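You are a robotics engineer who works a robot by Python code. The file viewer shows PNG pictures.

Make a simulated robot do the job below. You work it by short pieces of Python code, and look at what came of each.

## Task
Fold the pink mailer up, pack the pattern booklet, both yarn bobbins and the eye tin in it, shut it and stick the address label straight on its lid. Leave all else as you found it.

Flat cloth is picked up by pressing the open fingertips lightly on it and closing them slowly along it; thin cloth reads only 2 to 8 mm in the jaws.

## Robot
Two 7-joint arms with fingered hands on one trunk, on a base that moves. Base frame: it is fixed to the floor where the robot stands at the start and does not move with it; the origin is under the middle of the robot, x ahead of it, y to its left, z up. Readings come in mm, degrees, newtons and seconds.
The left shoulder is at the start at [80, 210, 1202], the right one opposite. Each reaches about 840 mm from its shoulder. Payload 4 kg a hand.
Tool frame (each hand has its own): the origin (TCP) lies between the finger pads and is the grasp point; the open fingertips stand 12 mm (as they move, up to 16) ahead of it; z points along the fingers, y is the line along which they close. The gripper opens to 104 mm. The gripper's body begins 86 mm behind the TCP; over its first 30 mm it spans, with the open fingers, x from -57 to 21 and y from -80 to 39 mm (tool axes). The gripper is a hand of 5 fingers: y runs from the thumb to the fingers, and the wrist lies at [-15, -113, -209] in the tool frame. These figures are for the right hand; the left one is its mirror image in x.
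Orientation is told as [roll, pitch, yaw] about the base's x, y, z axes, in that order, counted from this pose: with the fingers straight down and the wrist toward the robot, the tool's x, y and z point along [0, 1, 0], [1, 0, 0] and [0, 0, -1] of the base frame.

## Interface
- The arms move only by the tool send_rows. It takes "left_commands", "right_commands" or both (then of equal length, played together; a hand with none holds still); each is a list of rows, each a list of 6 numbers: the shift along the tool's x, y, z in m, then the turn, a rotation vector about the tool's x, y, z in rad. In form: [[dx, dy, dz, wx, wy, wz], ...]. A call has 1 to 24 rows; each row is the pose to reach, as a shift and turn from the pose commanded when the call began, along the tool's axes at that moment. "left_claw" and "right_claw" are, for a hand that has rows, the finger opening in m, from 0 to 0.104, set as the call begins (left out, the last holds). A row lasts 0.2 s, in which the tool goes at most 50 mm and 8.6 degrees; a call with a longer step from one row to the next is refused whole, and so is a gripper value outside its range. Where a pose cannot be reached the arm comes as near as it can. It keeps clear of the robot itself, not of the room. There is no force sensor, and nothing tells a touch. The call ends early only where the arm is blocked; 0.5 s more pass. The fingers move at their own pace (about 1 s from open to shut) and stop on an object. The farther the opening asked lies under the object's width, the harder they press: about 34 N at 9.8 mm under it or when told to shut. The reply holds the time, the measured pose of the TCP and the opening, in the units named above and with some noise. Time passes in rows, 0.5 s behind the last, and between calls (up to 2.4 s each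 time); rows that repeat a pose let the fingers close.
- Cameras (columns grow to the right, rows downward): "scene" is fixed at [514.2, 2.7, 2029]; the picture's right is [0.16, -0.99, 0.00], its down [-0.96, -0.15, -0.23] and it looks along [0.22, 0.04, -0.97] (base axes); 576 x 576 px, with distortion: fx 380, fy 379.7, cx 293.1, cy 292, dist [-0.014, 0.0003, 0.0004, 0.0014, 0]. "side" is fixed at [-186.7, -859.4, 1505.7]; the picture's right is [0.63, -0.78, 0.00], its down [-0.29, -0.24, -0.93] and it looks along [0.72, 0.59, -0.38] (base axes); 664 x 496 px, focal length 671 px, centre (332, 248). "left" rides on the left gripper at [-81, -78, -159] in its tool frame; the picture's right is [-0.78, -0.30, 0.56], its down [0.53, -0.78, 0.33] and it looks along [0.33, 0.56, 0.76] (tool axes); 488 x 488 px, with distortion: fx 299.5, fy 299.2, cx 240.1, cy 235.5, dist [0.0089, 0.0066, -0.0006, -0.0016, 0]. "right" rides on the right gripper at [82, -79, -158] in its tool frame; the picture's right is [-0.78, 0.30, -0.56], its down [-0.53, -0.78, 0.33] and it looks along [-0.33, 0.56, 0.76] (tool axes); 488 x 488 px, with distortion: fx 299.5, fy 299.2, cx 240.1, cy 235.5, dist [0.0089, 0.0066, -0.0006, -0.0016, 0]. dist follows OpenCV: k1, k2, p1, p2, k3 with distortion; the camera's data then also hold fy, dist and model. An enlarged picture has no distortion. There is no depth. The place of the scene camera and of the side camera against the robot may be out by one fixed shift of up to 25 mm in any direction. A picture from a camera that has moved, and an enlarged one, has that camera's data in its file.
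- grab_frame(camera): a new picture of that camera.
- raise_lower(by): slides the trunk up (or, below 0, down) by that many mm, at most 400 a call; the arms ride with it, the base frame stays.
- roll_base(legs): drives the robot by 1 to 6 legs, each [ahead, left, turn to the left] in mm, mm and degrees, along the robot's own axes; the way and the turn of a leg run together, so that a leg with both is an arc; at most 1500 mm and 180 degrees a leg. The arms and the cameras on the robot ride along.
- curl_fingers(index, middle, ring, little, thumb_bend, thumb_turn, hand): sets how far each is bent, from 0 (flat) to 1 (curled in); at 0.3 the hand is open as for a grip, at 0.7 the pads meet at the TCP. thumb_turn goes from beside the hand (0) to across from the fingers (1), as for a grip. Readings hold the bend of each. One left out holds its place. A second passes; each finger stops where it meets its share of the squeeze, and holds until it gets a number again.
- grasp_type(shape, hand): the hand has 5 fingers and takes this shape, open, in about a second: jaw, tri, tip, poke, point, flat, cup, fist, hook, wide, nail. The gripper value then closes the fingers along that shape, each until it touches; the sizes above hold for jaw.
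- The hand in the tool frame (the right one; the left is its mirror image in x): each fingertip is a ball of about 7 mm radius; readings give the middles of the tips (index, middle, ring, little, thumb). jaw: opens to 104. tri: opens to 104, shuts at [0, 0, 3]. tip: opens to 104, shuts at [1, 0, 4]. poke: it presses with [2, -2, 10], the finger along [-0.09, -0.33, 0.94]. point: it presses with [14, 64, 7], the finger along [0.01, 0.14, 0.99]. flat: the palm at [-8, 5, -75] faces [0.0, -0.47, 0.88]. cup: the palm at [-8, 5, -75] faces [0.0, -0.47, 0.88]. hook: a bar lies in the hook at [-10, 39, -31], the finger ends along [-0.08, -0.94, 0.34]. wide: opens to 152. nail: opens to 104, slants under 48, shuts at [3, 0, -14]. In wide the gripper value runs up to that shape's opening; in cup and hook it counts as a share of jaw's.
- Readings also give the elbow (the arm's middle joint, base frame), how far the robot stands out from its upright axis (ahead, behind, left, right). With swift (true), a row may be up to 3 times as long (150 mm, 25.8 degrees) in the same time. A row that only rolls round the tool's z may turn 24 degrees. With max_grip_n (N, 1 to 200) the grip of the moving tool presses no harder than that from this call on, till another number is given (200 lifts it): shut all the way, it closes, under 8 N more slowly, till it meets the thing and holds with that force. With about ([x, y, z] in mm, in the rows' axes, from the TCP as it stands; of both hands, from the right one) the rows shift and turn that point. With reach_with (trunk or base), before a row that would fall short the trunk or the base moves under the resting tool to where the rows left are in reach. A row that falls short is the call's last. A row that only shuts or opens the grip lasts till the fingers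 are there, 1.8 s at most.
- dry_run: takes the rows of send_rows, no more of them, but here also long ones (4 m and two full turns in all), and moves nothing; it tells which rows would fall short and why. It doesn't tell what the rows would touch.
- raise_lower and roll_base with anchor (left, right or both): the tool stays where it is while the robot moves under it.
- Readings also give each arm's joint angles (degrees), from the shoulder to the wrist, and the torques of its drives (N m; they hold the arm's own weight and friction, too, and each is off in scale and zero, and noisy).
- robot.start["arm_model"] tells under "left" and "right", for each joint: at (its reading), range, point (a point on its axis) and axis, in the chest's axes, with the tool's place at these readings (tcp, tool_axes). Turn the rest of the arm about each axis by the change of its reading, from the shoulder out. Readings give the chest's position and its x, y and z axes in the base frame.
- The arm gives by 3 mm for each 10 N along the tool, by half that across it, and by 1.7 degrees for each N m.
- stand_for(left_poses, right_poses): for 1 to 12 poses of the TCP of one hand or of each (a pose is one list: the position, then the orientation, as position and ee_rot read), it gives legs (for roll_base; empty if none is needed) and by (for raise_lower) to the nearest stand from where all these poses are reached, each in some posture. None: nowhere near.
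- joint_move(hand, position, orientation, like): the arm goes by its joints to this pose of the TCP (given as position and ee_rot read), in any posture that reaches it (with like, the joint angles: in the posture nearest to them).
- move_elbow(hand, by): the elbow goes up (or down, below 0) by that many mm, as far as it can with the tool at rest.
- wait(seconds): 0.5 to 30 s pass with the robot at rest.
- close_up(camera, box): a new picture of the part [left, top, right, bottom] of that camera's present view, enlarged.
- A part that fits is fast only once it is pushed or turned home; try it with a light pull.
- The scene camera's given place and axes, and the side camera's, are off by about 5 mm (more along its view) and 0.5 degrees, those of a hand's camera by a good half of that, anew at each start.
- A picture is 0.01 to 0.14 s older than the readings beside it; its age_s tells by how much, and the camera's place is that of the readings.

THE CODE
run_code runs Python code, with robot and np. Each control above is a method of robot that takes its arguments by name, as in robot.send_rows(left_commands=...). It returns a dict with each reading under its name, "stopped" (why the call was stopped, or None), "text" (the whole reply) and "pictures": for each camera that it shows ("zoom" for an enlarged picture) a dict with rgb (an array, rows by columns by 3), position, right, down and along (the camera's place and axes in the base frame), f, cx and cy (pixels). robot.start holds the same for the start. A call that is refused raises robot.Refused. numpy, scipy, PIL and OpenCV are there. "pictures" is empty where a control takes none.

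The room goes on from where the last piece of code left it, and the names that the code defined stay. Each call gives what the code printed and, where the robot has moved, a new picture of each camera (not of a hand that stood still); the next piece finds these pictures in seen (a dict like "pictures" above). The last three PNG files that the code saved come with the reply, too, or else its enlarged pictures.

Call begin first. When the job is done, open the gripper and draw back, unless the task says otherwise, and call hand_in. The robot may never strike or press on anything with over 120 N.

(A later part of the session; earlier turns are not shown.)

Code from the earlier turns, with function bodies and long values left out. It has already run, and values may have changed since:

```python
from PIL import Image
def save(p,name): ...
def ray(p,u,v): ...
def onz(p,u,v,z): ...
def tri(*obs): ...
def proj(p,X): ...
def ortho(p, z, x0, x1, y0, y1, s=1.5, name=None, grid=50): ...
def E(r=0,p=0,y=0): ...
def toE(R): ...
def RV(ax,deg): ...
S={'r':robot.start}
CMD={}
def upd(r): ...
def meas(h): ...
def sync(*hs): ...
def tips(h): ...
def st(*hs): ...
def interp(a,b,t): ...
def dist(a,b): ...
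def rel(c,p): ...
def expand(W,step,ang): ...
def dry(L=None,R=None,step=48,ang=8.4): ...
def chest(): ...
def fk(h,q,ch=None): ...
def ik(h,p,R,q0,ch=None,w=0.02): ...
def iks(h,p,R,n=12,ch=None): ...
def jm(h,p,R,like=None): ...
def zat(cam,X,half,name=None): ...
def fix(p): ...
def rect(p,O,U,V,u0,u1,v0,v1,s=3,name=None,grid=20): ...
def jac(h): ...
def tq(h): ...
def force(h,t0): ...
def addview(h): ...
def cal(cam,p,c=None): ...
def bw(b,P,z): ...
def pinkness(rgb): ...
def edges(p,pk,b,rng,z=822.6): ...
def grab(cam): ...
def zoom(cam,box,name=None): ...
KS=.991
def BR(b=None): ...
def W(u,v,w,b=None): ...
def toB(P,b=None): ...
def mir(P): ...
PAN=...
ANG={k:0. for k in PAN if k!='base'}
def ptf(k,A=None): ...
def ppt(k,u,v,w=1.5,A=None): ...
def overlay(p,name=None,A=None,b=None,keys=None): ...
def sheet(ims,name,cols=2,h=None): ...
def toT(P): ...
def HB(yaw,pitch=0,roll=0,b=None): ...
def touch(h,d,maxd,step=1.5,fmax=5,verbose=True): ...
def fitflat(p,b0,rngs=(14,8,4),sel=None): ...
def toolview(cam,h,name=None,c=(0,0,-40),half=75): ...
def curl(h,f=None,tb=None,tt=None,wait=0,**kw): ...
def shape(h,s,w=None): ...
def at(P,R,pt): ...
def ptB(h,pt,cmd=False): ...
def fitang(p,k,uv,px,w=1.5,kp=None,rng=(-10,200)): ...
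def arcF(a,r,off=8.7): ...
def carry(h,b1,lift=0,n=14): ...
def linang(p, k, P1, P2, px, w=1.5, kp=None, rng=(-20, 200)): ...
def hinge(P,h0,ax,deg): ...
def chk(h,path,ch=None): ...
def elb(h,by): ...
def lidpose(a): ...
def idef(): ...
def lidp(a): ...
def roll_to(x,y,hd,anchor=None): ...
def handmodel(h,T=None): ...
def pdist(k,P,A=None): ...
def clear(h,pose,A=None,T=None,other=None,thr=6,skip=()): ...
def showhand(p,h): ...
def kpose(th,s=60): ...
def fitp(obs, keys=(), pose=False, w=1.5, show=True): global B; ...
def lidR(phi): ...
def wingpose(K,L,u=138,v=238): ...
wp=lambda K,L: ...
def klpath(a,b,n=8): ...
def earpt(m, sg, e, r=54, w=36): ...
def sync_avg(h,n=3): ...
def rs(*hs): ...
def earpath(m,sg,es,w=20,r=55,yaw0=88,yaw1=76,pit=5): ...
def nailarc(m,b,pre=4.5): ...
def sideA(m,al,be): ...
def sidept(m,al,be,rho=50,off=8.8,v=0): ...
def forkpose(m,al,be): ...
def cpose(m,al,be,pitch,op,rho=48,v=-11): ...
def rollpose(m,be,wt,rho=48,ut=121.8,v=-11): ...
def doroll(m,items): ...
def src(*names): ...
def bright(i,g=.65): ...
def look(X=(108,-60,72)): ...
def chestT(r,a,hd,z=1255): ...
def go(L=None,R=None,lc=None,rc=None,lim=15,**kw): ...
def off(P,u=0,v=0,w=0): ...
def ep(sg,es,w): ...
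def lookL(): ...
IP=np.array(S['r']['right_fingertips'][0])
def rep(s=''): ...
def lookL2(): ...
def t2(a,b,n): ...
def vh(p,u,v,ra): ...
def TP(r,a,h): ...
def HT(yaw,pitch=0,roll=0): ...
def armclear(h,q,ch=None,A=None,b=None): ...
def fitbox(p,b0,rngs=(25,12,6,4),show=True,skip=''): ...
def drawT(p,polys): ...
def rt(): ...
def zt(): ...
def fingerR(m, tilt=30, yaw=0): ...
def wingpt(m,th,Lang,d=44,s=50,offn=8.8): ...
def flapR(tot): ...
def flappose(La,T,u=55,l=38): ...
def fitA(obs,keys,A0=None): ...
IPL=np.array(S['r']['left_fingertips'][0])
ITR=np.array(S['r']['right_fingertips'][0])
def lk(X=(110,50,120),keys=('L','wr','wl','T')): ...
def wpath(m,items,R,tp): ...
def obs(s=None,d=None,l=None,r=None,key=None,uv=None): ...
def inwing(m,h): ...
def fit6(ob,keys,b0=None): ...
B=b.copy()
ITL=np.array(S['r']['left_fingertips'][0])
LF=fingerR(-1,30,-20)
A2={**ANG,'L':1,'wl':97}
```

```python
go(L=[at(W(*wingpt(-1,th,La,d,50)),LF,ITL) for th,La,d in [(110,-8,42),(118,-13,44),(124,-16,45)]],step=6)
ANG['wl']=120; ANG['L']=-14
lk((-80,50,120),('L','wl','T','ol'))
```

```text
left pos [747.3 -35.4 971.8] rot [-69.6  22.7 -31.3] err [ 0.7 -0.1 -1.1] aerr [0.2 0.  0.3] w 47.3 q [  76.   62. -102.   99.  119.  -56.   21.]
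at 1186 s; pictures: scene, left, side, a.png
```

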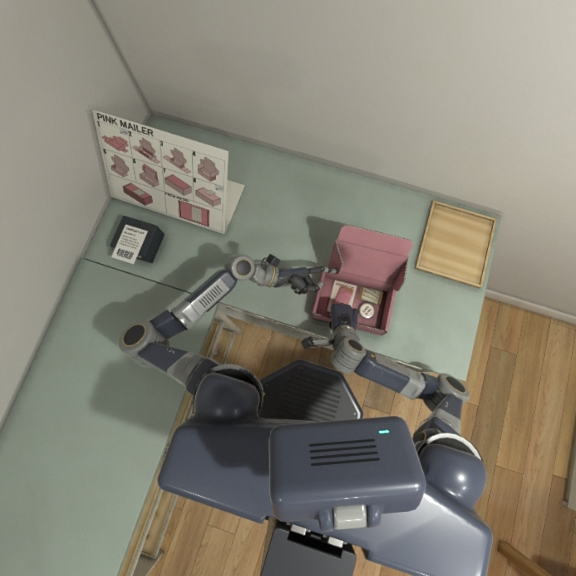

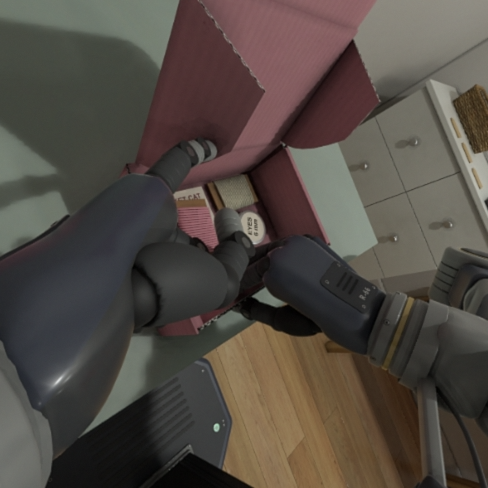

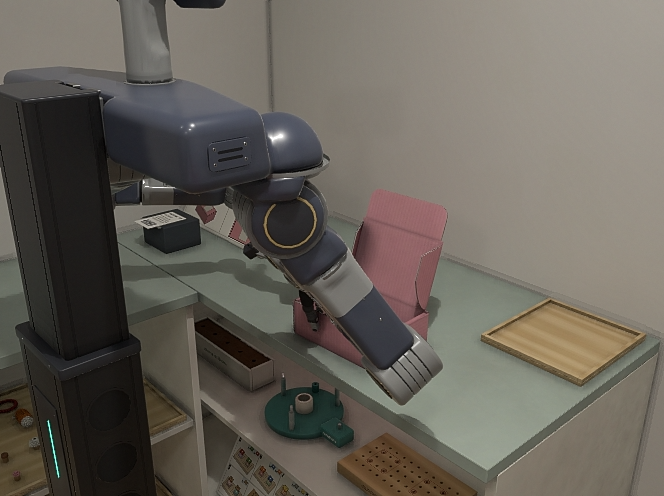

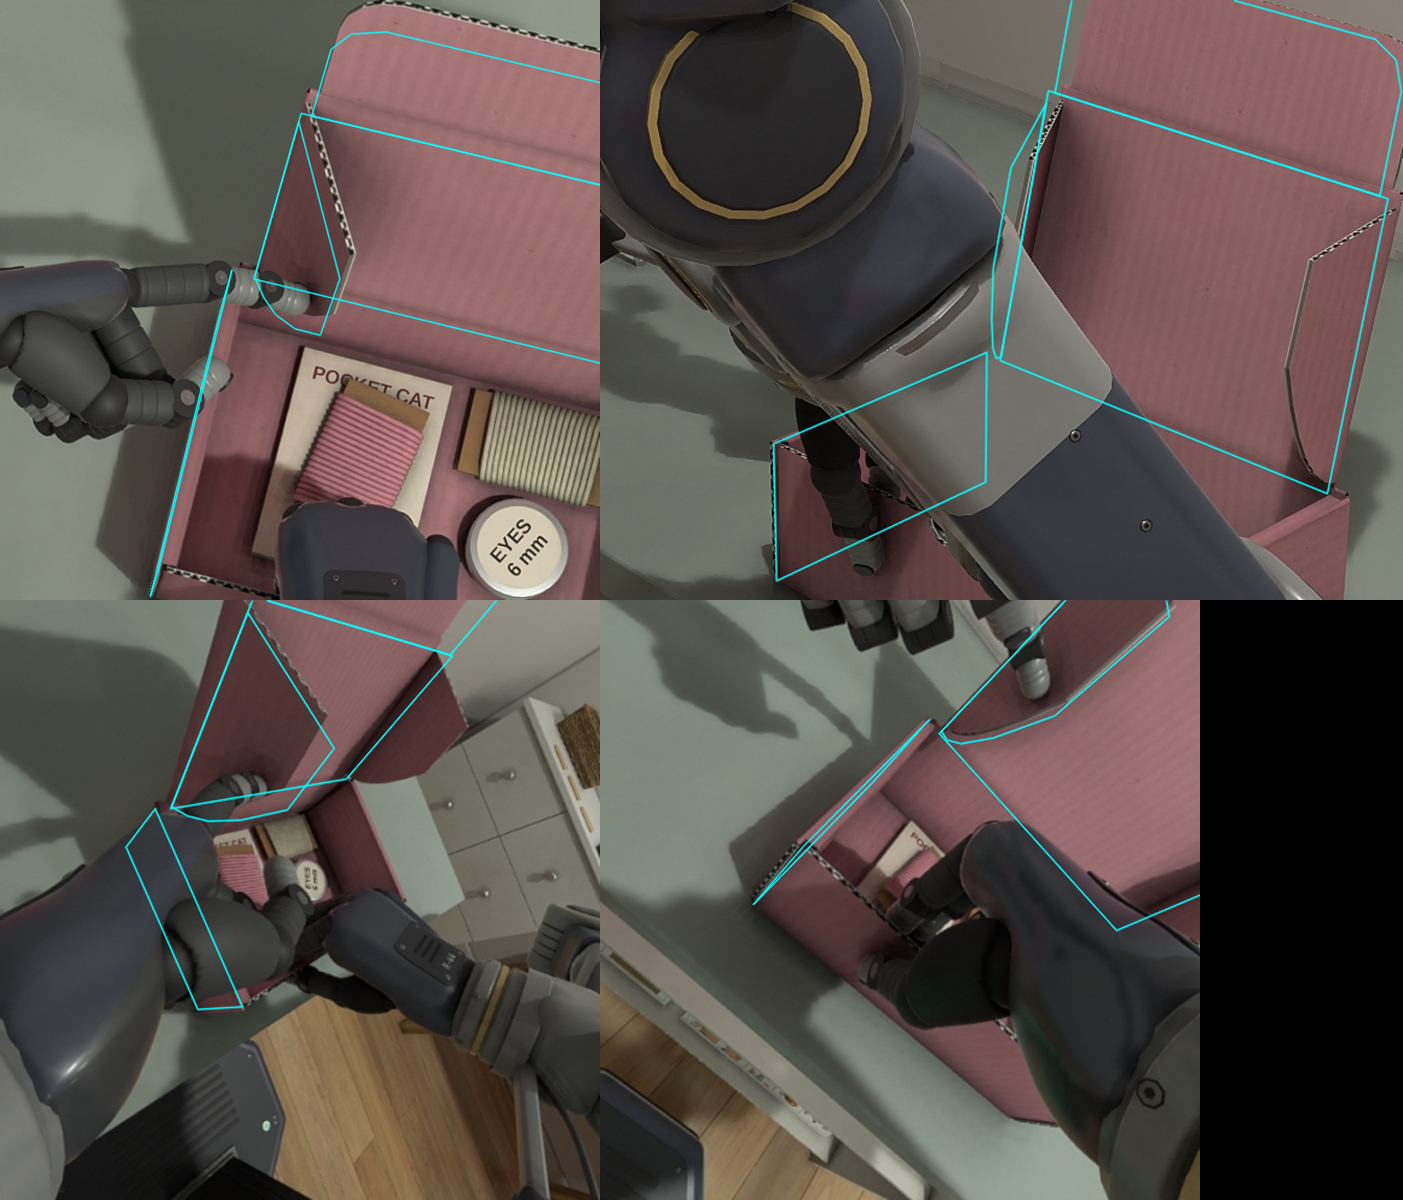

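```python
fitp(obs(s=(355,252),d=(1032,158),l=(327,715),key='wl',uv=(-168,257))+obs(s=(309,92),key='L',uv=(-103.5,286.5)),('L','wl'))
go(L=[at(W(*wingpt(-1,th,La,d,50)),LF,ITL) for th,La,d in [(115,-14,44),(100,-12,42),(85,-12,42),(70,-12,42),(55,-12,42)]],step=8)
ANG['wl']=82; ANG['L']=-14
lk((-80,50,120),('L','wl','T','ol','wr'))
```

```text
{'L': -19.0, 'wl': 123.4} [ 780.5 -152.    -5.5] res [-1.  -0.9  1.2  1.4  2.1  7.  -2.8 -1.9]
left pos [760.3  12.3 968.6] rot [-69.7  22.6 -31.4] err [ 0.4 -0.5  0.3] aerr [ 0.  -0.   0.3] w 48.2 q [  80.   63. -100.   93.  123.  -64.   14.]
at 1191 s; pictures: scene, left, side, a.png
```

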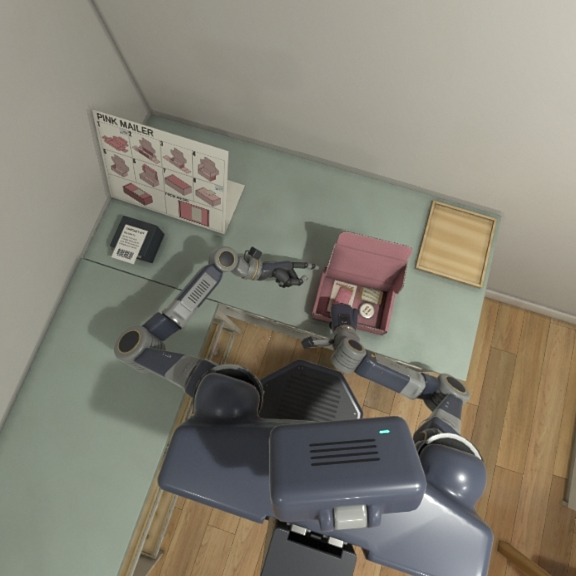

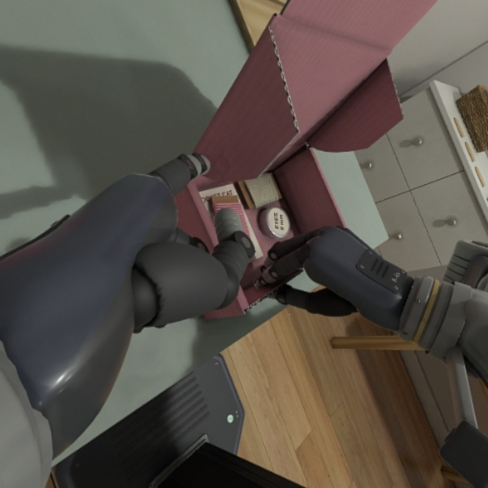

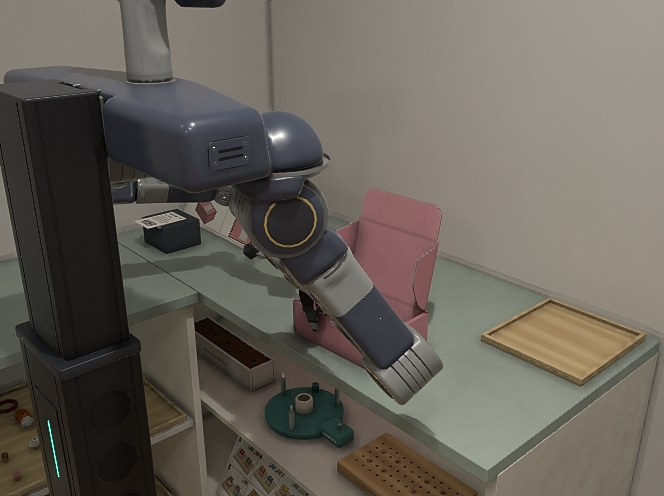

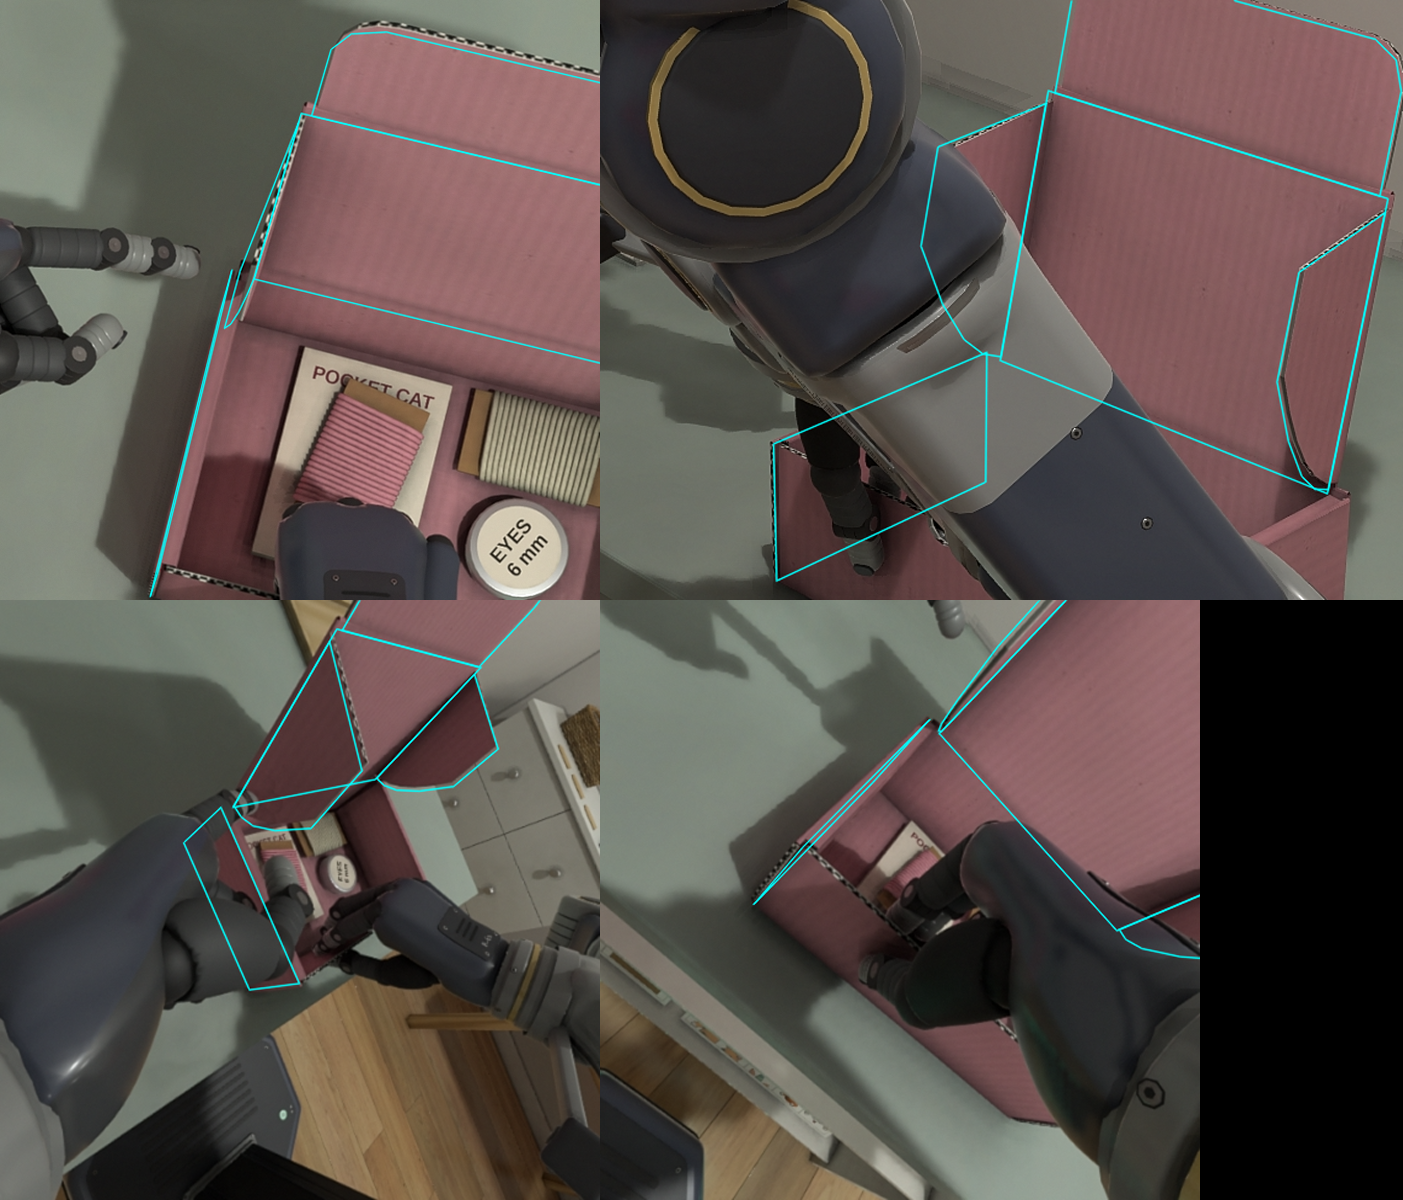

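```python
ANG['wl']=87; ANG['L']=-15
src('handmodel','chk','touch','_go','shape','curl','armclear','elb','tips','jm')
print(IP,IPL,ITL,ITR)
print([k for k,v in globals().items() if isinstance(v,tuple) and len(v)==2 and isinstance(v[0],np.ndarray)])
for tilt in (30,45,60):
  for yaw in (-20,0,20):
    R_=fingerR(-1,tilt,yaw); P=at(W(-112,0,83),R_,ITL)
    print(tilt,yaw,toB(P[0]).round(0),[clear('left',P,{**ANG,'L':La,'T':62,'wl':89},skip=('sl','ol','il','fel','kel')) for La in (0,30,50,70,89)])
    chk('left',[P])
```

```text
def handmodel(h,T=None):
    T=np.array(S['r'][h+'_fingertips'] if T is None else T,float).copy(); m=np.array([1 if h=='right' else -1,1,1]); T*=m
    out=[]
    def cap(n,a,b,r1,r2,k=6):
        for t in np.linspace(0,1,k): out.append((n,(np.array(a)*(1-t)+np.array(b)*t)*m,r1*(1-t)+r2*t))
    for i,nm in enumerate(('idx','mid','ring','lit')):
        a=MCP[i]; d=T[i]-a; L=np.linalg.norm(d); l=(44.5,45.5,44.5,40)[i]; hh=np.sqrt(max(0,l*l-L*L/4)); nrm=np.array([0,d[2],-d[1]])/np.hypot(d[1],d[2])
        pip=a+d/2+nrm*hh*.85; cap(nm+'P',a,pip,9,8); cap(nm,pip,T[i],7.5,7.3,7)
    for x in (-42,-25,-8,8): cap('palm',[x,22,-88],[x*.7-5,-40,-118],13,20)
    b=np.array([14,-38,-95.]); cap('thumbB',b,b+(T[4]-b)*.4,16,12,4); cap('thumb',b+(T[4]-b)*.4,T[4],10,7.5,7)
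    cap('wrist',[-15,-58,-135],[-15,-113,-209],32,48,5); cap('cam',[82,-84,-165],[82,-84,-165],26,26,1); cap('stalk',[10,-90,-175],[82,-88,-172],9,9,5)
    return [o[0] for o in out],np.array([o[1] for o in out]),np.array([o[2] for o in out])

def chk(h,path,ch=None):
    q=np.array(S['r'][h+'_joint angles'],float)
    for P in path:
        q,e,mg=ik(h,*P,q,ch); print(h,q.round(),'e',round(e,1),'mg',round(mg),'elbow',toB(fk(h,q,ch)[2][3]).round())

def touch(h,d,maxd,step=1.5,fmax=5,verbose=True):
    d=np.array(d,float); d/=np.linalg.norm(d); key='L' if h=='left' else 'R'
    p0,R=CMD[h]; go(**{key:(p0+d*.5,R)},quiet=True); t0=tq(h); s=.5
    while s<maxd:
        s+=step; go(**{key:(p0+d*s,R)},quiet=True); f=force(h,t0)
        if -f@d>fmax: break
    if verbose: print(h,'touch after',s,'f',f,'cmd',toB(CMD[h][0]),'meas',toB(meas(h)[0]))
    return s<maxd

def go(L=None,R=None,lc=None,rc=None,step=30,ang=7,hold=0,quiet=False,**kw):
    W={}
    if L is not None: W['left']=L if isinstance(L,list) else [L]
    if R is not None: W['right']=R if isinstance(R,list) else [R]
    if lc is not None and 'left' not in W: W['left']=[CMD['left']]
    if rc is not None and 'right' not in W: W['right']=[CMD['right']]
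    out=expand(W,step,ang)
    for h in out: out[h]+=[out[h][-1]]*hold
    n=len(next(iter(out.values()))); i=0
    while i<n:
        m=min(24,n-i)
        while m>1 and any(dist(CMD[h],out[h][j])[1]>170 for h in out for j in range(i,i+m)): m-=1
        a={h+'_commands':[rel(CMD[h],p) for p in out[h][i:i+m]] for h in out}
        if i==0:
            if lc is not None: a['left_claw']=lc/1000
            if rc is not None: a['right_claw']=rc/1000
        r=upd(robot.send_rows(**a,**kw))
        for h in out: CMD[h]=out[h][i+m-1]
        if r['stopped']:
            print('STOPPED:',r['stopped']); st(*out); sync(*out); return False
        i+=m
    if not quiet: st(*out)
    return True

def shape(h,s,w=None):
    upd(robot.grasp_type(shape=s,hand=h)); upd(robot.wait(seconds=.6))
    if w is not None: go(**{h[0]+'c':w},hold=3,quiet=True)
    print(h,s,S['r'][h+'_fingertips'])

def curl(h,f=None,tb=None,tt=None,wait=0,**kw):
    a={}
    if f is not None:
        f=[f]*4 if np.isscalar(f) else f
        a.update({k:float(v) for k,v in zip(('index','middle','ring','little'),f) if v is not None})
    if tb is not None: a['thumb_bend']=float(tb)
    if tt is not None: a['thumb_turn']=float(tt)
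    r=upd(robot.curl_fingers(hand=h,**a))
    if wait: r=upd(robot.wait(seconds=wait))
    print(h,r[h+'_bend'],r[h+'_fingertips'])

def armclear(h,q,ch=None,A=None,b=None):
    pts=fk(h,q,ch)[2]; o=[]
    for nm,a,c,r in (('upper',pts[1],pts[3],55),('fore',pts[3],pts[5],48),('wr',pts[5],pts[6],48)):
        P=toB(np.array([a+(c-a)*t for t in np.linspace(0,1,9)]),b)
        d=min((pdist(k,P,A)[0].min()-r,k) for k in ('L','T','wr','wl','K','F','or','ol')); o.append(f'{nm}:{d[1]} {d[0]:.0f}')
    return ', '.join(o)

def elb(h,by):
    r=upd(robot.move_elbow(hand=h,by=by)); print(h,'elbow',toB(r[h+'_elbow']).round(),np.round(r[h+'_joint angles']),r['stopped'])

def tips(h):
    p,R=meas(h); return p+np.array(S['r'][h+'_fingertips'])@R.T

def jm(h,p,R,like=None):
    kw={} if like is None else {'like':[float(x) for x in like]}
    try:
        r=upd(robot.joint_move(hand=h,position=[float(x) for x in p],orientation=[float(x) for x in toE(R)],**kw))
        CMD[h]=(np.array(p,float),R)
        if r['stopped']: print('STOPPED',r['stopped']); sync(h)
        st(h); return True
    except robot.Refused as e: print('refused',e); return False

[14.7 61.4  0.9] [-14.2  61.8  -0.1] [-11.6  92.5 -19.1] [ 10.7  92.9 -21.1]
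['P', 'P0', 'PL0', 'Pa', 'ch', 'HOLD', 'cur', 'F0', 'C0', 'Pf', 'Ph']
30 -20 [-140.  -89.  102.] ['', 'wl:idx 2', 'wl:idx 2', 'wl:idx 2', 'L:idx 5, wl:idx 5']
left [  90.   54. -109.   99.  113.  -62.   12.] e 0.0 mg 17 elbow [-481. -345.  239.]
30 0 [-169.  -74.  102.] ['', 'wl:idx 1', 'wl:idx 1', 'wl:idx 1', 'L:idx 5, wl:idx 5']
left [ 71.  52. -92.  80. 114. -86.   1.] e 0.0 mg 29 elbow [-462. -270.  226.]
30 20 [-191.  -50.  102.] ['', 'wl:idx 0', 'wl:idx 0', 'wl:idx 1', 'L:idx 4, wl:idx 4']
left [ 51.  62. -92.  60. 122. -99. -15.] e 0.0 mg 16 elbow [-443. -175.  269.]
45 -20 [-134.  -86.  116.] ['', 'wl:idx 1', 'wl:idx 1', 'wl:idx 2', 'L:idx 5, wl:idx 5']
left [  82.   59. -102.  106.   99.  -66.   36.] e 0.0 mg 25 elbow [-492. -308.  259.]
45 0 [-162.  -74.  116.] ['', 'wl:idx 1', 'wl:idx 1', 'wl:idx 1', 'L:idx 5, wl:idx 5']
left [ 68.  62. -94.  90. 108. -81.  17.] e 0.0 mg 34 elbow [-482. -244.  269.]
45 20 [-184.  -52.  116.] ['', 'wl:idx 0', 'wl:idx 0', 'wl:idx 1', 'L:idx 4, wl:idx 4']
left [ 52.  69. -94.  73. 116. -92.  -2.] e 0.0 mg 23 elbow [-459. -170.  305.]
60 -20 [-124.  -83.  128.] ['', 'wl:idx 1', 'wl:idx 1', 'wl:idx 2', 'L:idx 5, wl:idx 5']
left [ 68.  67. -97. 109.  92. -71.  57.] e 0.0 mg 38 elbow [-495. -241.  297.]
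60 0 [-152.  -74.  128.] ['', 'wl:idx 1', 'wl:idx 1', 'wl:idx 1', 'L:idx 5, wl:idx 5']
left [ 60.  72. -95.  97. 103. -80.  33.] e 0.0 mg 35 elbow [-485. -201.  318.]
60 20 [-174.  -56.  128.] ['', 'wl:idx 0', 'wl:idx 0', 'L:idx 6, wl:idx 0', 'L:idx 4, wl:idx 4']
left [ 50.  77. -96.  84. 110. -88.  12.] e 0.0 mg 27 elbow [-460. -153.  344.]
at 1191 s; pictures: none, as the robot has not moved
```

```python
LS=fingerR(-1,45,0)
print(S['r']['left_fingertips'])
go(L=[at(W(-160,0,125),LS,ITL),at(W(-111.5,-10,96),LS,ITL)],step=15)
rs('left')
print(toB(tips('left')).round(1))
go(L=at(W(-111.5,-10,87),LS,ITL),step=5,quiet=True)
t0=tq('left')
for w in (84,82,80,78):
    go(L=at(W(-111.5,-10,w),LS,ITL),step=5,quiet=True); print(w,force('left',t0),toB(tips('left'))[0].round(1),S['r']['left_fingertips'][0])
lk((-100,0,80),('sl','wl'))
```

```text
[[-11.3, 92.9, -21.1], [9.4, -7.4, -57.9], [25.2, -10.0, -63.0], [36.3, -9.6, -67.0], [-18.2, 31.0, -26.8]]
left pos [712.7  16.1 949.4] rot [-57.5  33.2 -45.8] err [ 0.1 -0.6  0.2] aerr [0.1 0.2 0.2] w 47.6 q [  68.   72. -102.   94.  118.  -73.   16.]
left pos [712.8  16.6 949.5] rot [-57.4  33.1 -45.5] err [ 0.2 -0.1  0.3] aerr [0.1 0.1 0.4] w 47.6 q [ 69.  69. -99.  94. 115. -76.  17.]
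[[-112.9   -7.7   96.6]
 [-198.4  -44.   153.3]
 [-213.3  -41.9  145.9]
 [-222.8  -38.6  139.7]
 [-144.   -43.   137.8]]
84 [ 0.9 -0.2  1. ] [-112.   -9.   85.] [-12.4, 92.9, -20.6]
82 [ 0.2 -0.5  5.2] [-111.5   -7.5   82.6] [-11.1, 93.5, -20.3]
80 [-1.7  0.1  7.5] [-111.3   -8.8   83.5] [-11.1, 93.5, -20.3]
78 [-2.8  0.6  9.7] [-110.5   -6.7   83.1] [-11.8, 95.2, -22.2]
at 1197 s; pictures: scene, left, side, a.png
```

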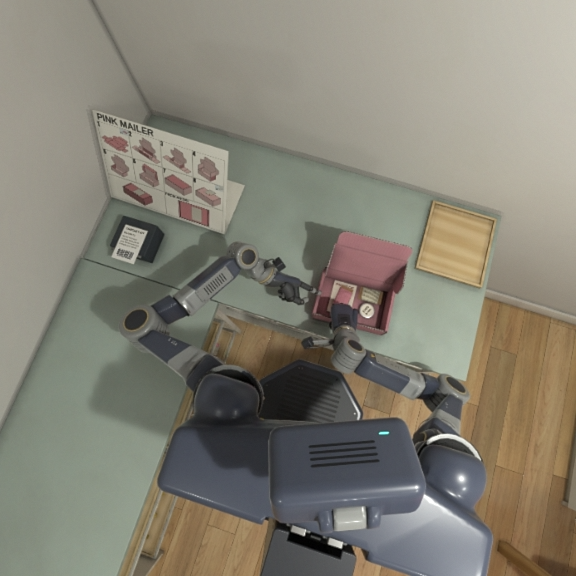

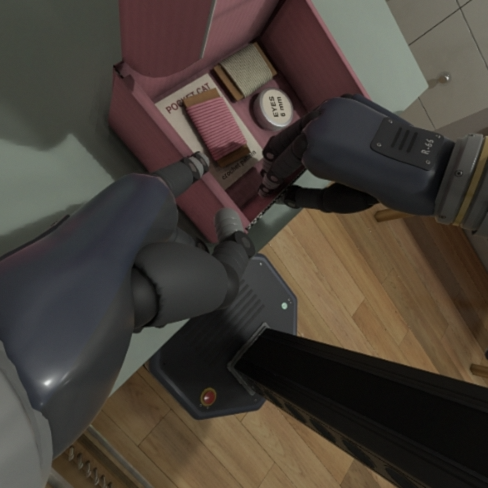

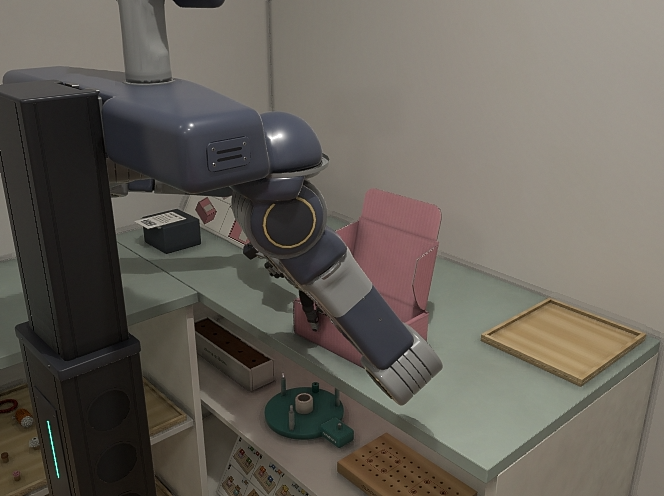

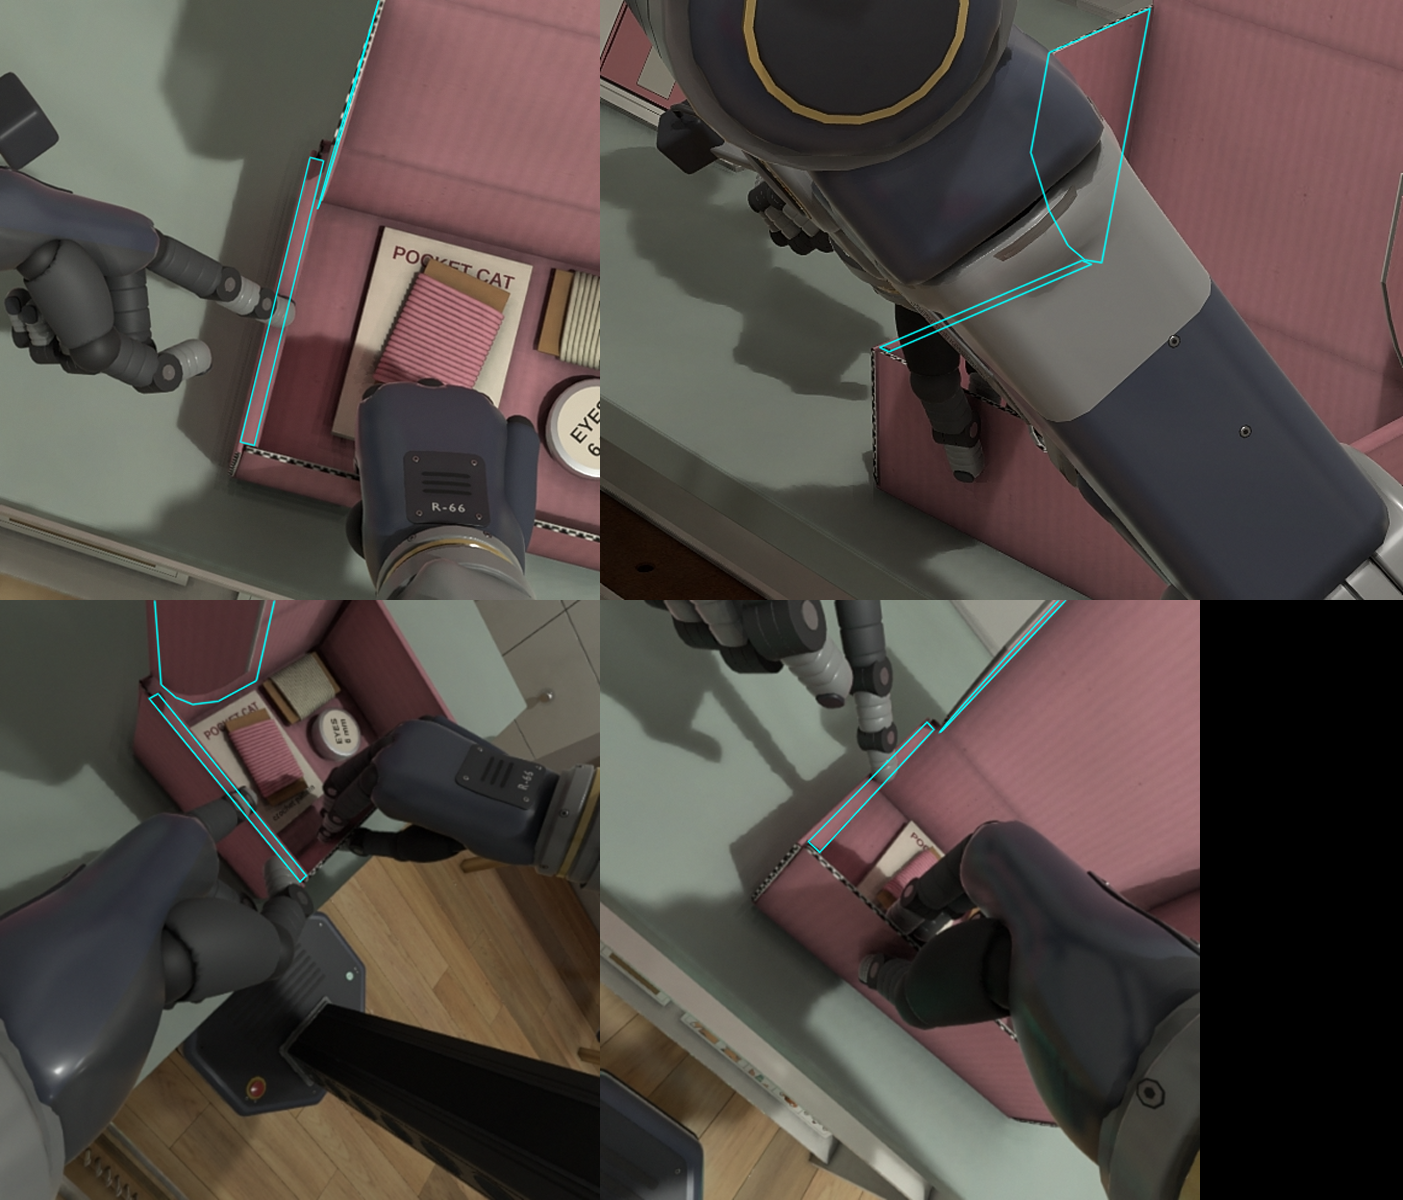

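```python
go(L=[at(W(-111.5,-10,88),LS,ITL),at(W(-115,-10,88),LS,ITL)],step=5,quiet=True)
t0=tq('left')
go(L=at(W(-115,-10,78),LS,ITL),step=3,quiet=True); print(force('left',t0),toB(tips('left'))[0].round(1))
go(R=off(CMD['right'],w=8.5),step=4)
go(rc=34,hold=3,max_grip_n=200)
print(toB(tips('right')).round())
go(R=off(CMD['right'],w=75,v=-3),step=15)
lk((-100,0,80),('sl','wl'))
```

```text
[-0.   3.6  7.8] [-115.8   -8.4   81.3]
right pos [ 713.4 -101.   866.9] rot [ 0.  -1.2  5.1] err [-0.  -0.2  0.2] aerr [ 0.  -0.2  0. ] w 0.2 q [ 23.  34. -96. 112.  -0. -90.  66.]
right pos [ 715.  -100.3  867.4] rot [ 0.  -1.   5.1] err [1.6 0.5 0.7] aerr [-0. -0.  0.] w 35.1 q [ 23.  34. -96. 112.  -0. -90.  66.]
[[-56. -48.  44.]
 [-39. -45.  44.]
 [-22. -41.  48.]
 [ -8. -37.  60.]
 [-41. -95.  44.]]
right pos [ 711.1 -100.5  941.6] rot [ 0.  -1.   5.1] err [ 0.7  0.1 -0.1] aerr [-0. -0.  0.] w 35.1 q [  12.   40.  -81.  119.    8. -105.   64.]
at 1204 s; pictures: scene, right, left, side, a.png
```

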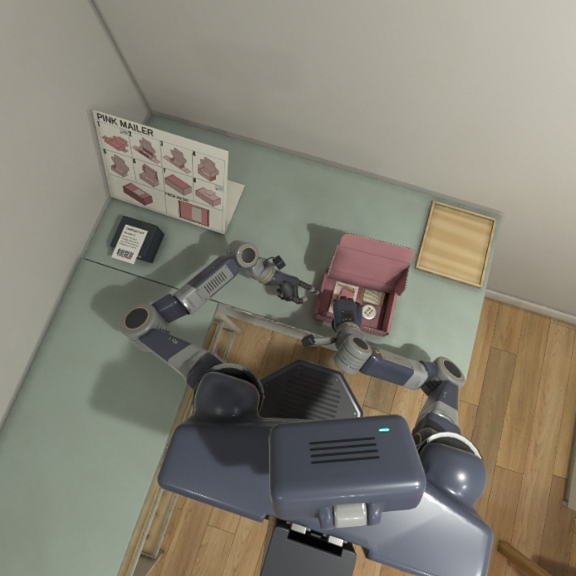

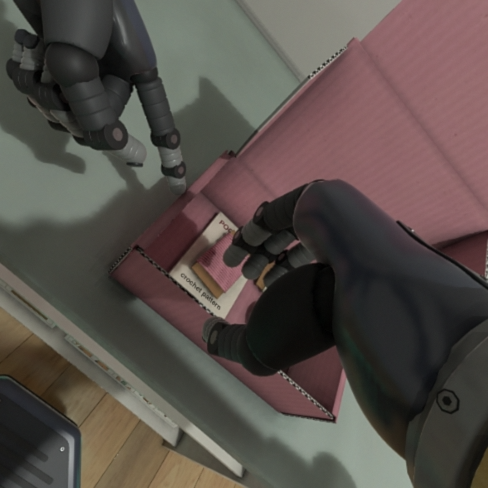

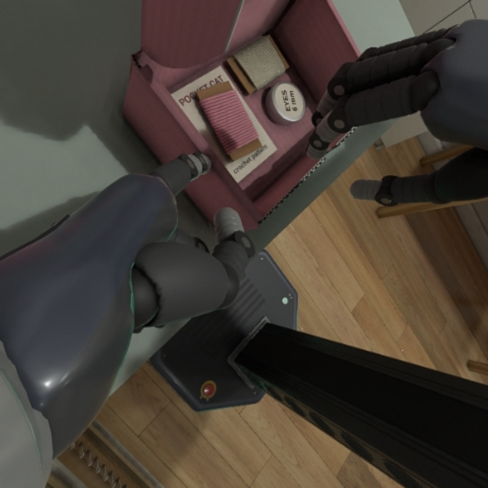

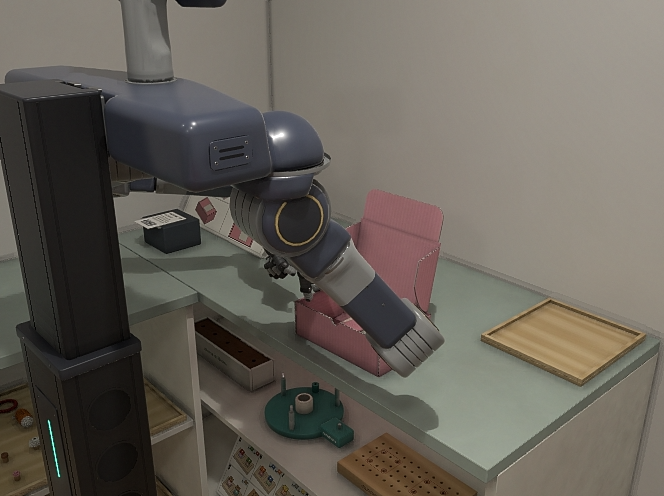

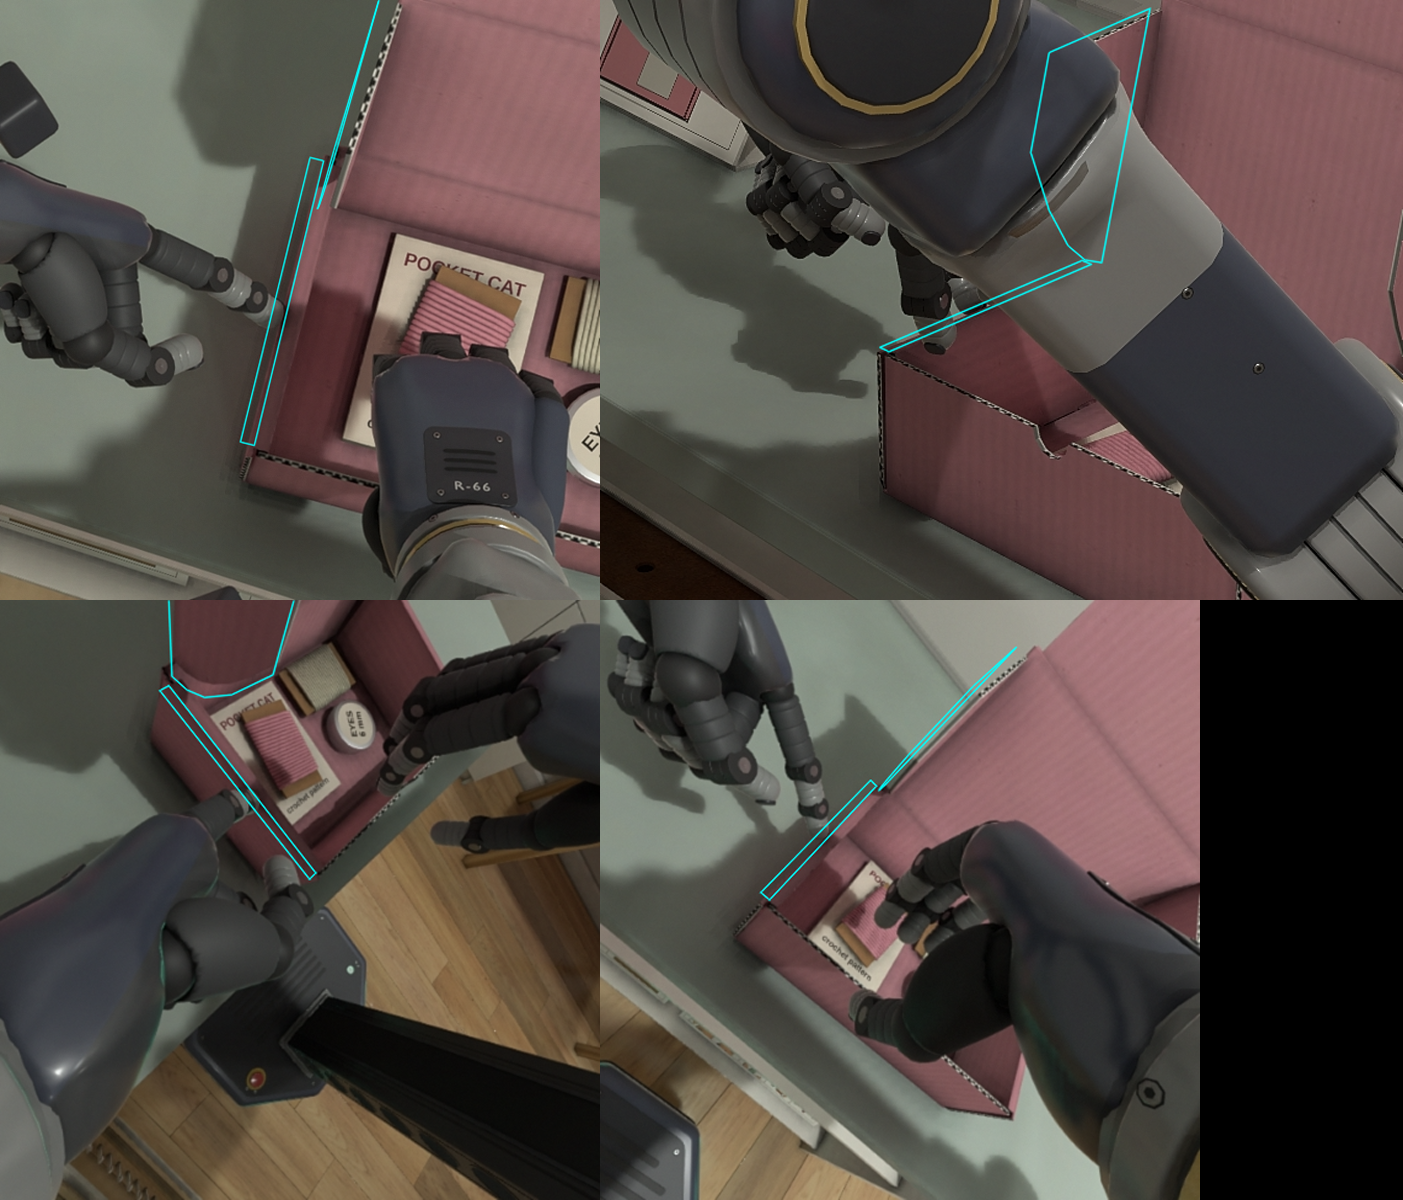

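```python
go(L=at(W(-122,-10,105),LS,ITL),R=(W(55,-40,220),HB(0,0)),step=15)
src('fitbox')
p=zat('scene',W(0,30,60),66)
print(fitbox(p,B.copy(),((-10,10),(-12,12),(-3,3)))) if False else None
Image.fromarray(overlay(p,keys=('F','K','L','T','sl','sr','wl','wr'))).save('a.png')
```

```text
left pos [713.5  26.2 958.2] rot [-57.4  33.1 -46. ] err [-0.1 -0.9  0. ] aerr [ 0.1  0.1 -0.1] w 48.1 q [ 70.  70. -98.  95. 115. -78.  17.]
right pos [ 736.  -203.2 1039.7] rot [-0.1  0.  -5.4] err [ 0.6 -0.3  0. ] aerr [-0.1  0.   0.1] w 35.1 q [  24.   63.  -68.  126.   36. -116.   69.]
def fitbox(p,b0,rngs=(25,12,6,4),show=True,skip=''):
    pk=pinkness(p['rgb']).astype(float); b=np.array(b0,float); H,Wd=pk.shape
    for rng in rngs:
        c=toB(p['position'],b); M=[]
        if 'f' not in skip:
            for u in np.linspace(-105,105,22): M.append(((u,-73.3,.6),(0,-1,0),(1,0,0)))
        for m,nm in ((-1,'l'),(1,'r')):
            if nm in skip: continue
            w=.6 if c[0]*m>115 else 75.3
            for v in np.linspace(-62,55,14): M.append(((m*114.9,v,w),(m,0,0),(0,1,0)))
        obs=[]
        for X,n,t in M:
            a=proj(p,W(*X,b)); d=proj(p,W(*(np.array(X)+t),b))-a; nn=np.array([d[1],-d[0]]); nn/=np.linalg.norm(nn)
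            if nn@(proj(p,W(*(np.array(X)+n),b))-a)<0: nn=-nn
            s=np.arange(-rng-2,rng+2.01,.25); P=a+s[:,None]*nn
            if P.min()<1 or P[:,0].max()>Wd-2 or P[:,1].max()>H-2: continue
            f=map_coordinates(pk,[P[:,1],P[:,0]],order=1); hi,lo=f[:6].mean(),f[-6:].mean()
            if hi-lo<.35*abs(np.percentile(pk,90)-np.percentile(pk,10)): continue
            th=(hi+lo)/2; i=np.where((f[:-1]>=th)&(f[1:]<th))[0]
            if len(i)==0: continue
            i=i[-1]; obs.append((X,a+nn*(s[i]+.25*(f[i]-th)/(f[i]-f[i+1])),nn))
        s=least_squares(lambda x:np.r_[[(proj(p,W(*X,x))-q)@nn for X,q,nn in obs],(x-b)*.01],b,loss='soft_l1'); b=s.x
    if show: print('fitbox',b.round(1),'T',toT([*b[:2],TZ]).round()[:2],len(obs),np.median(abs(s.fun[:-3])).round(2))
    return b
at 1207 s; pictures: scene, right, left, side, a.png
```

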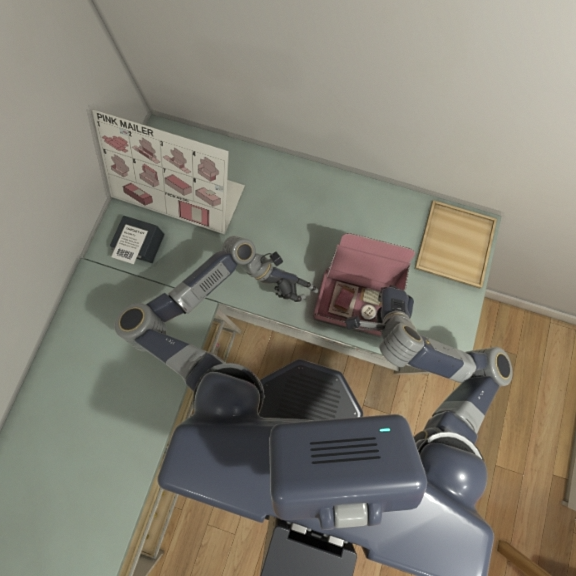

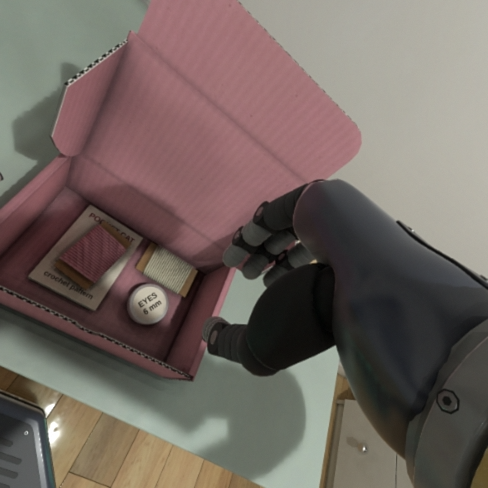

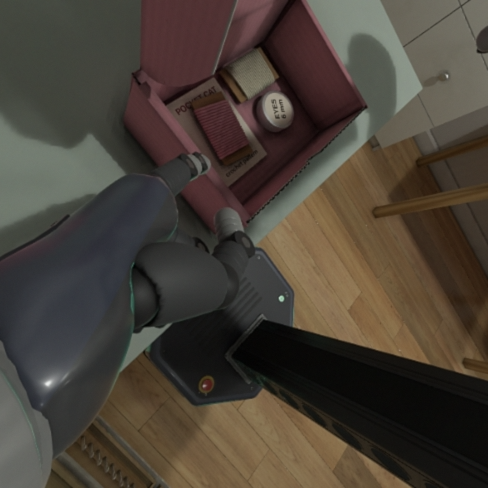

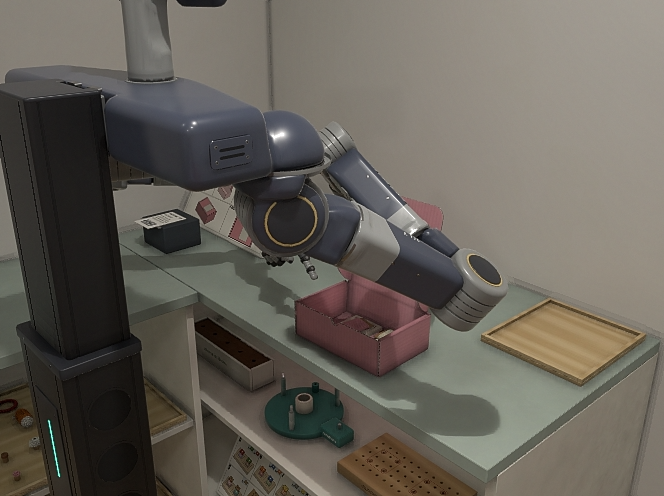

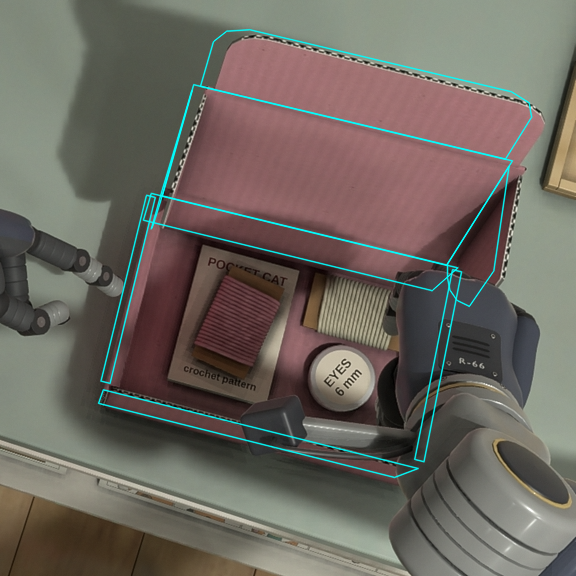

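```python
B=fitbox(p,B+[-1,-6,0],(10,6,4),skip='r')
pr=grab('right'); pd=zat('side',W(0,30,100),100); ps=p; pl=grab('left')
S['pics']=(ps,pd,pl,pr)
sheet([overlay(q,keys=('F','L','T','sl','sr','wl','wr')) for q in S['pics']],'a.png',2,600)
path=[flappose(La,T) for La,T in [(-15,0),(-17,15),(-20,30),(-22,45),(-25,60),(-27,75),(-29,90),(-30,103)]]
chk('right',path)
```

```text
fitbox [ 777.8 -158.1   -6.4] T [417. 121.] 33 0.16
right [ 22.  94. -81.  80.  74. -87.  55.] e 0.0 mg 28 elbow [326. -90. 426.]
right [ 27.  90. -81.  94.  59. -84.  64.] e 0.0 mg 31 elbow [ 347. -102.  409.]
right [ 29.  85. -83. 104.  42. -83.  72.] e 0.0 mg 32 elbow [ 358. -111.  383.]
right [ 31.  72. -84. 113.  17. -85.  73.] e 0.0 mg 30 elbow [ 358. -128.  317.]
right [ 33.  48. -82. 116. -12. -79.  61.] e 0.1 mg 31 elbow [ 330. -186.  207.]
right [ 38.  16. -76. 115. -42. -53.  50.] e 0.1 mg 32 elbow [ 250. -308.  120.]
right [  58.   22. -104.  109.  -69.  -50.   81.] e 0.0 mg 38 elbow [ 297. -313.  134.]
right [  57.   28. -112.   99.  -90.  -58.  106.] e 0.0 mg 35 elbow [ 321. -294.  149.]
at 1207 s; pictures: a.png
```

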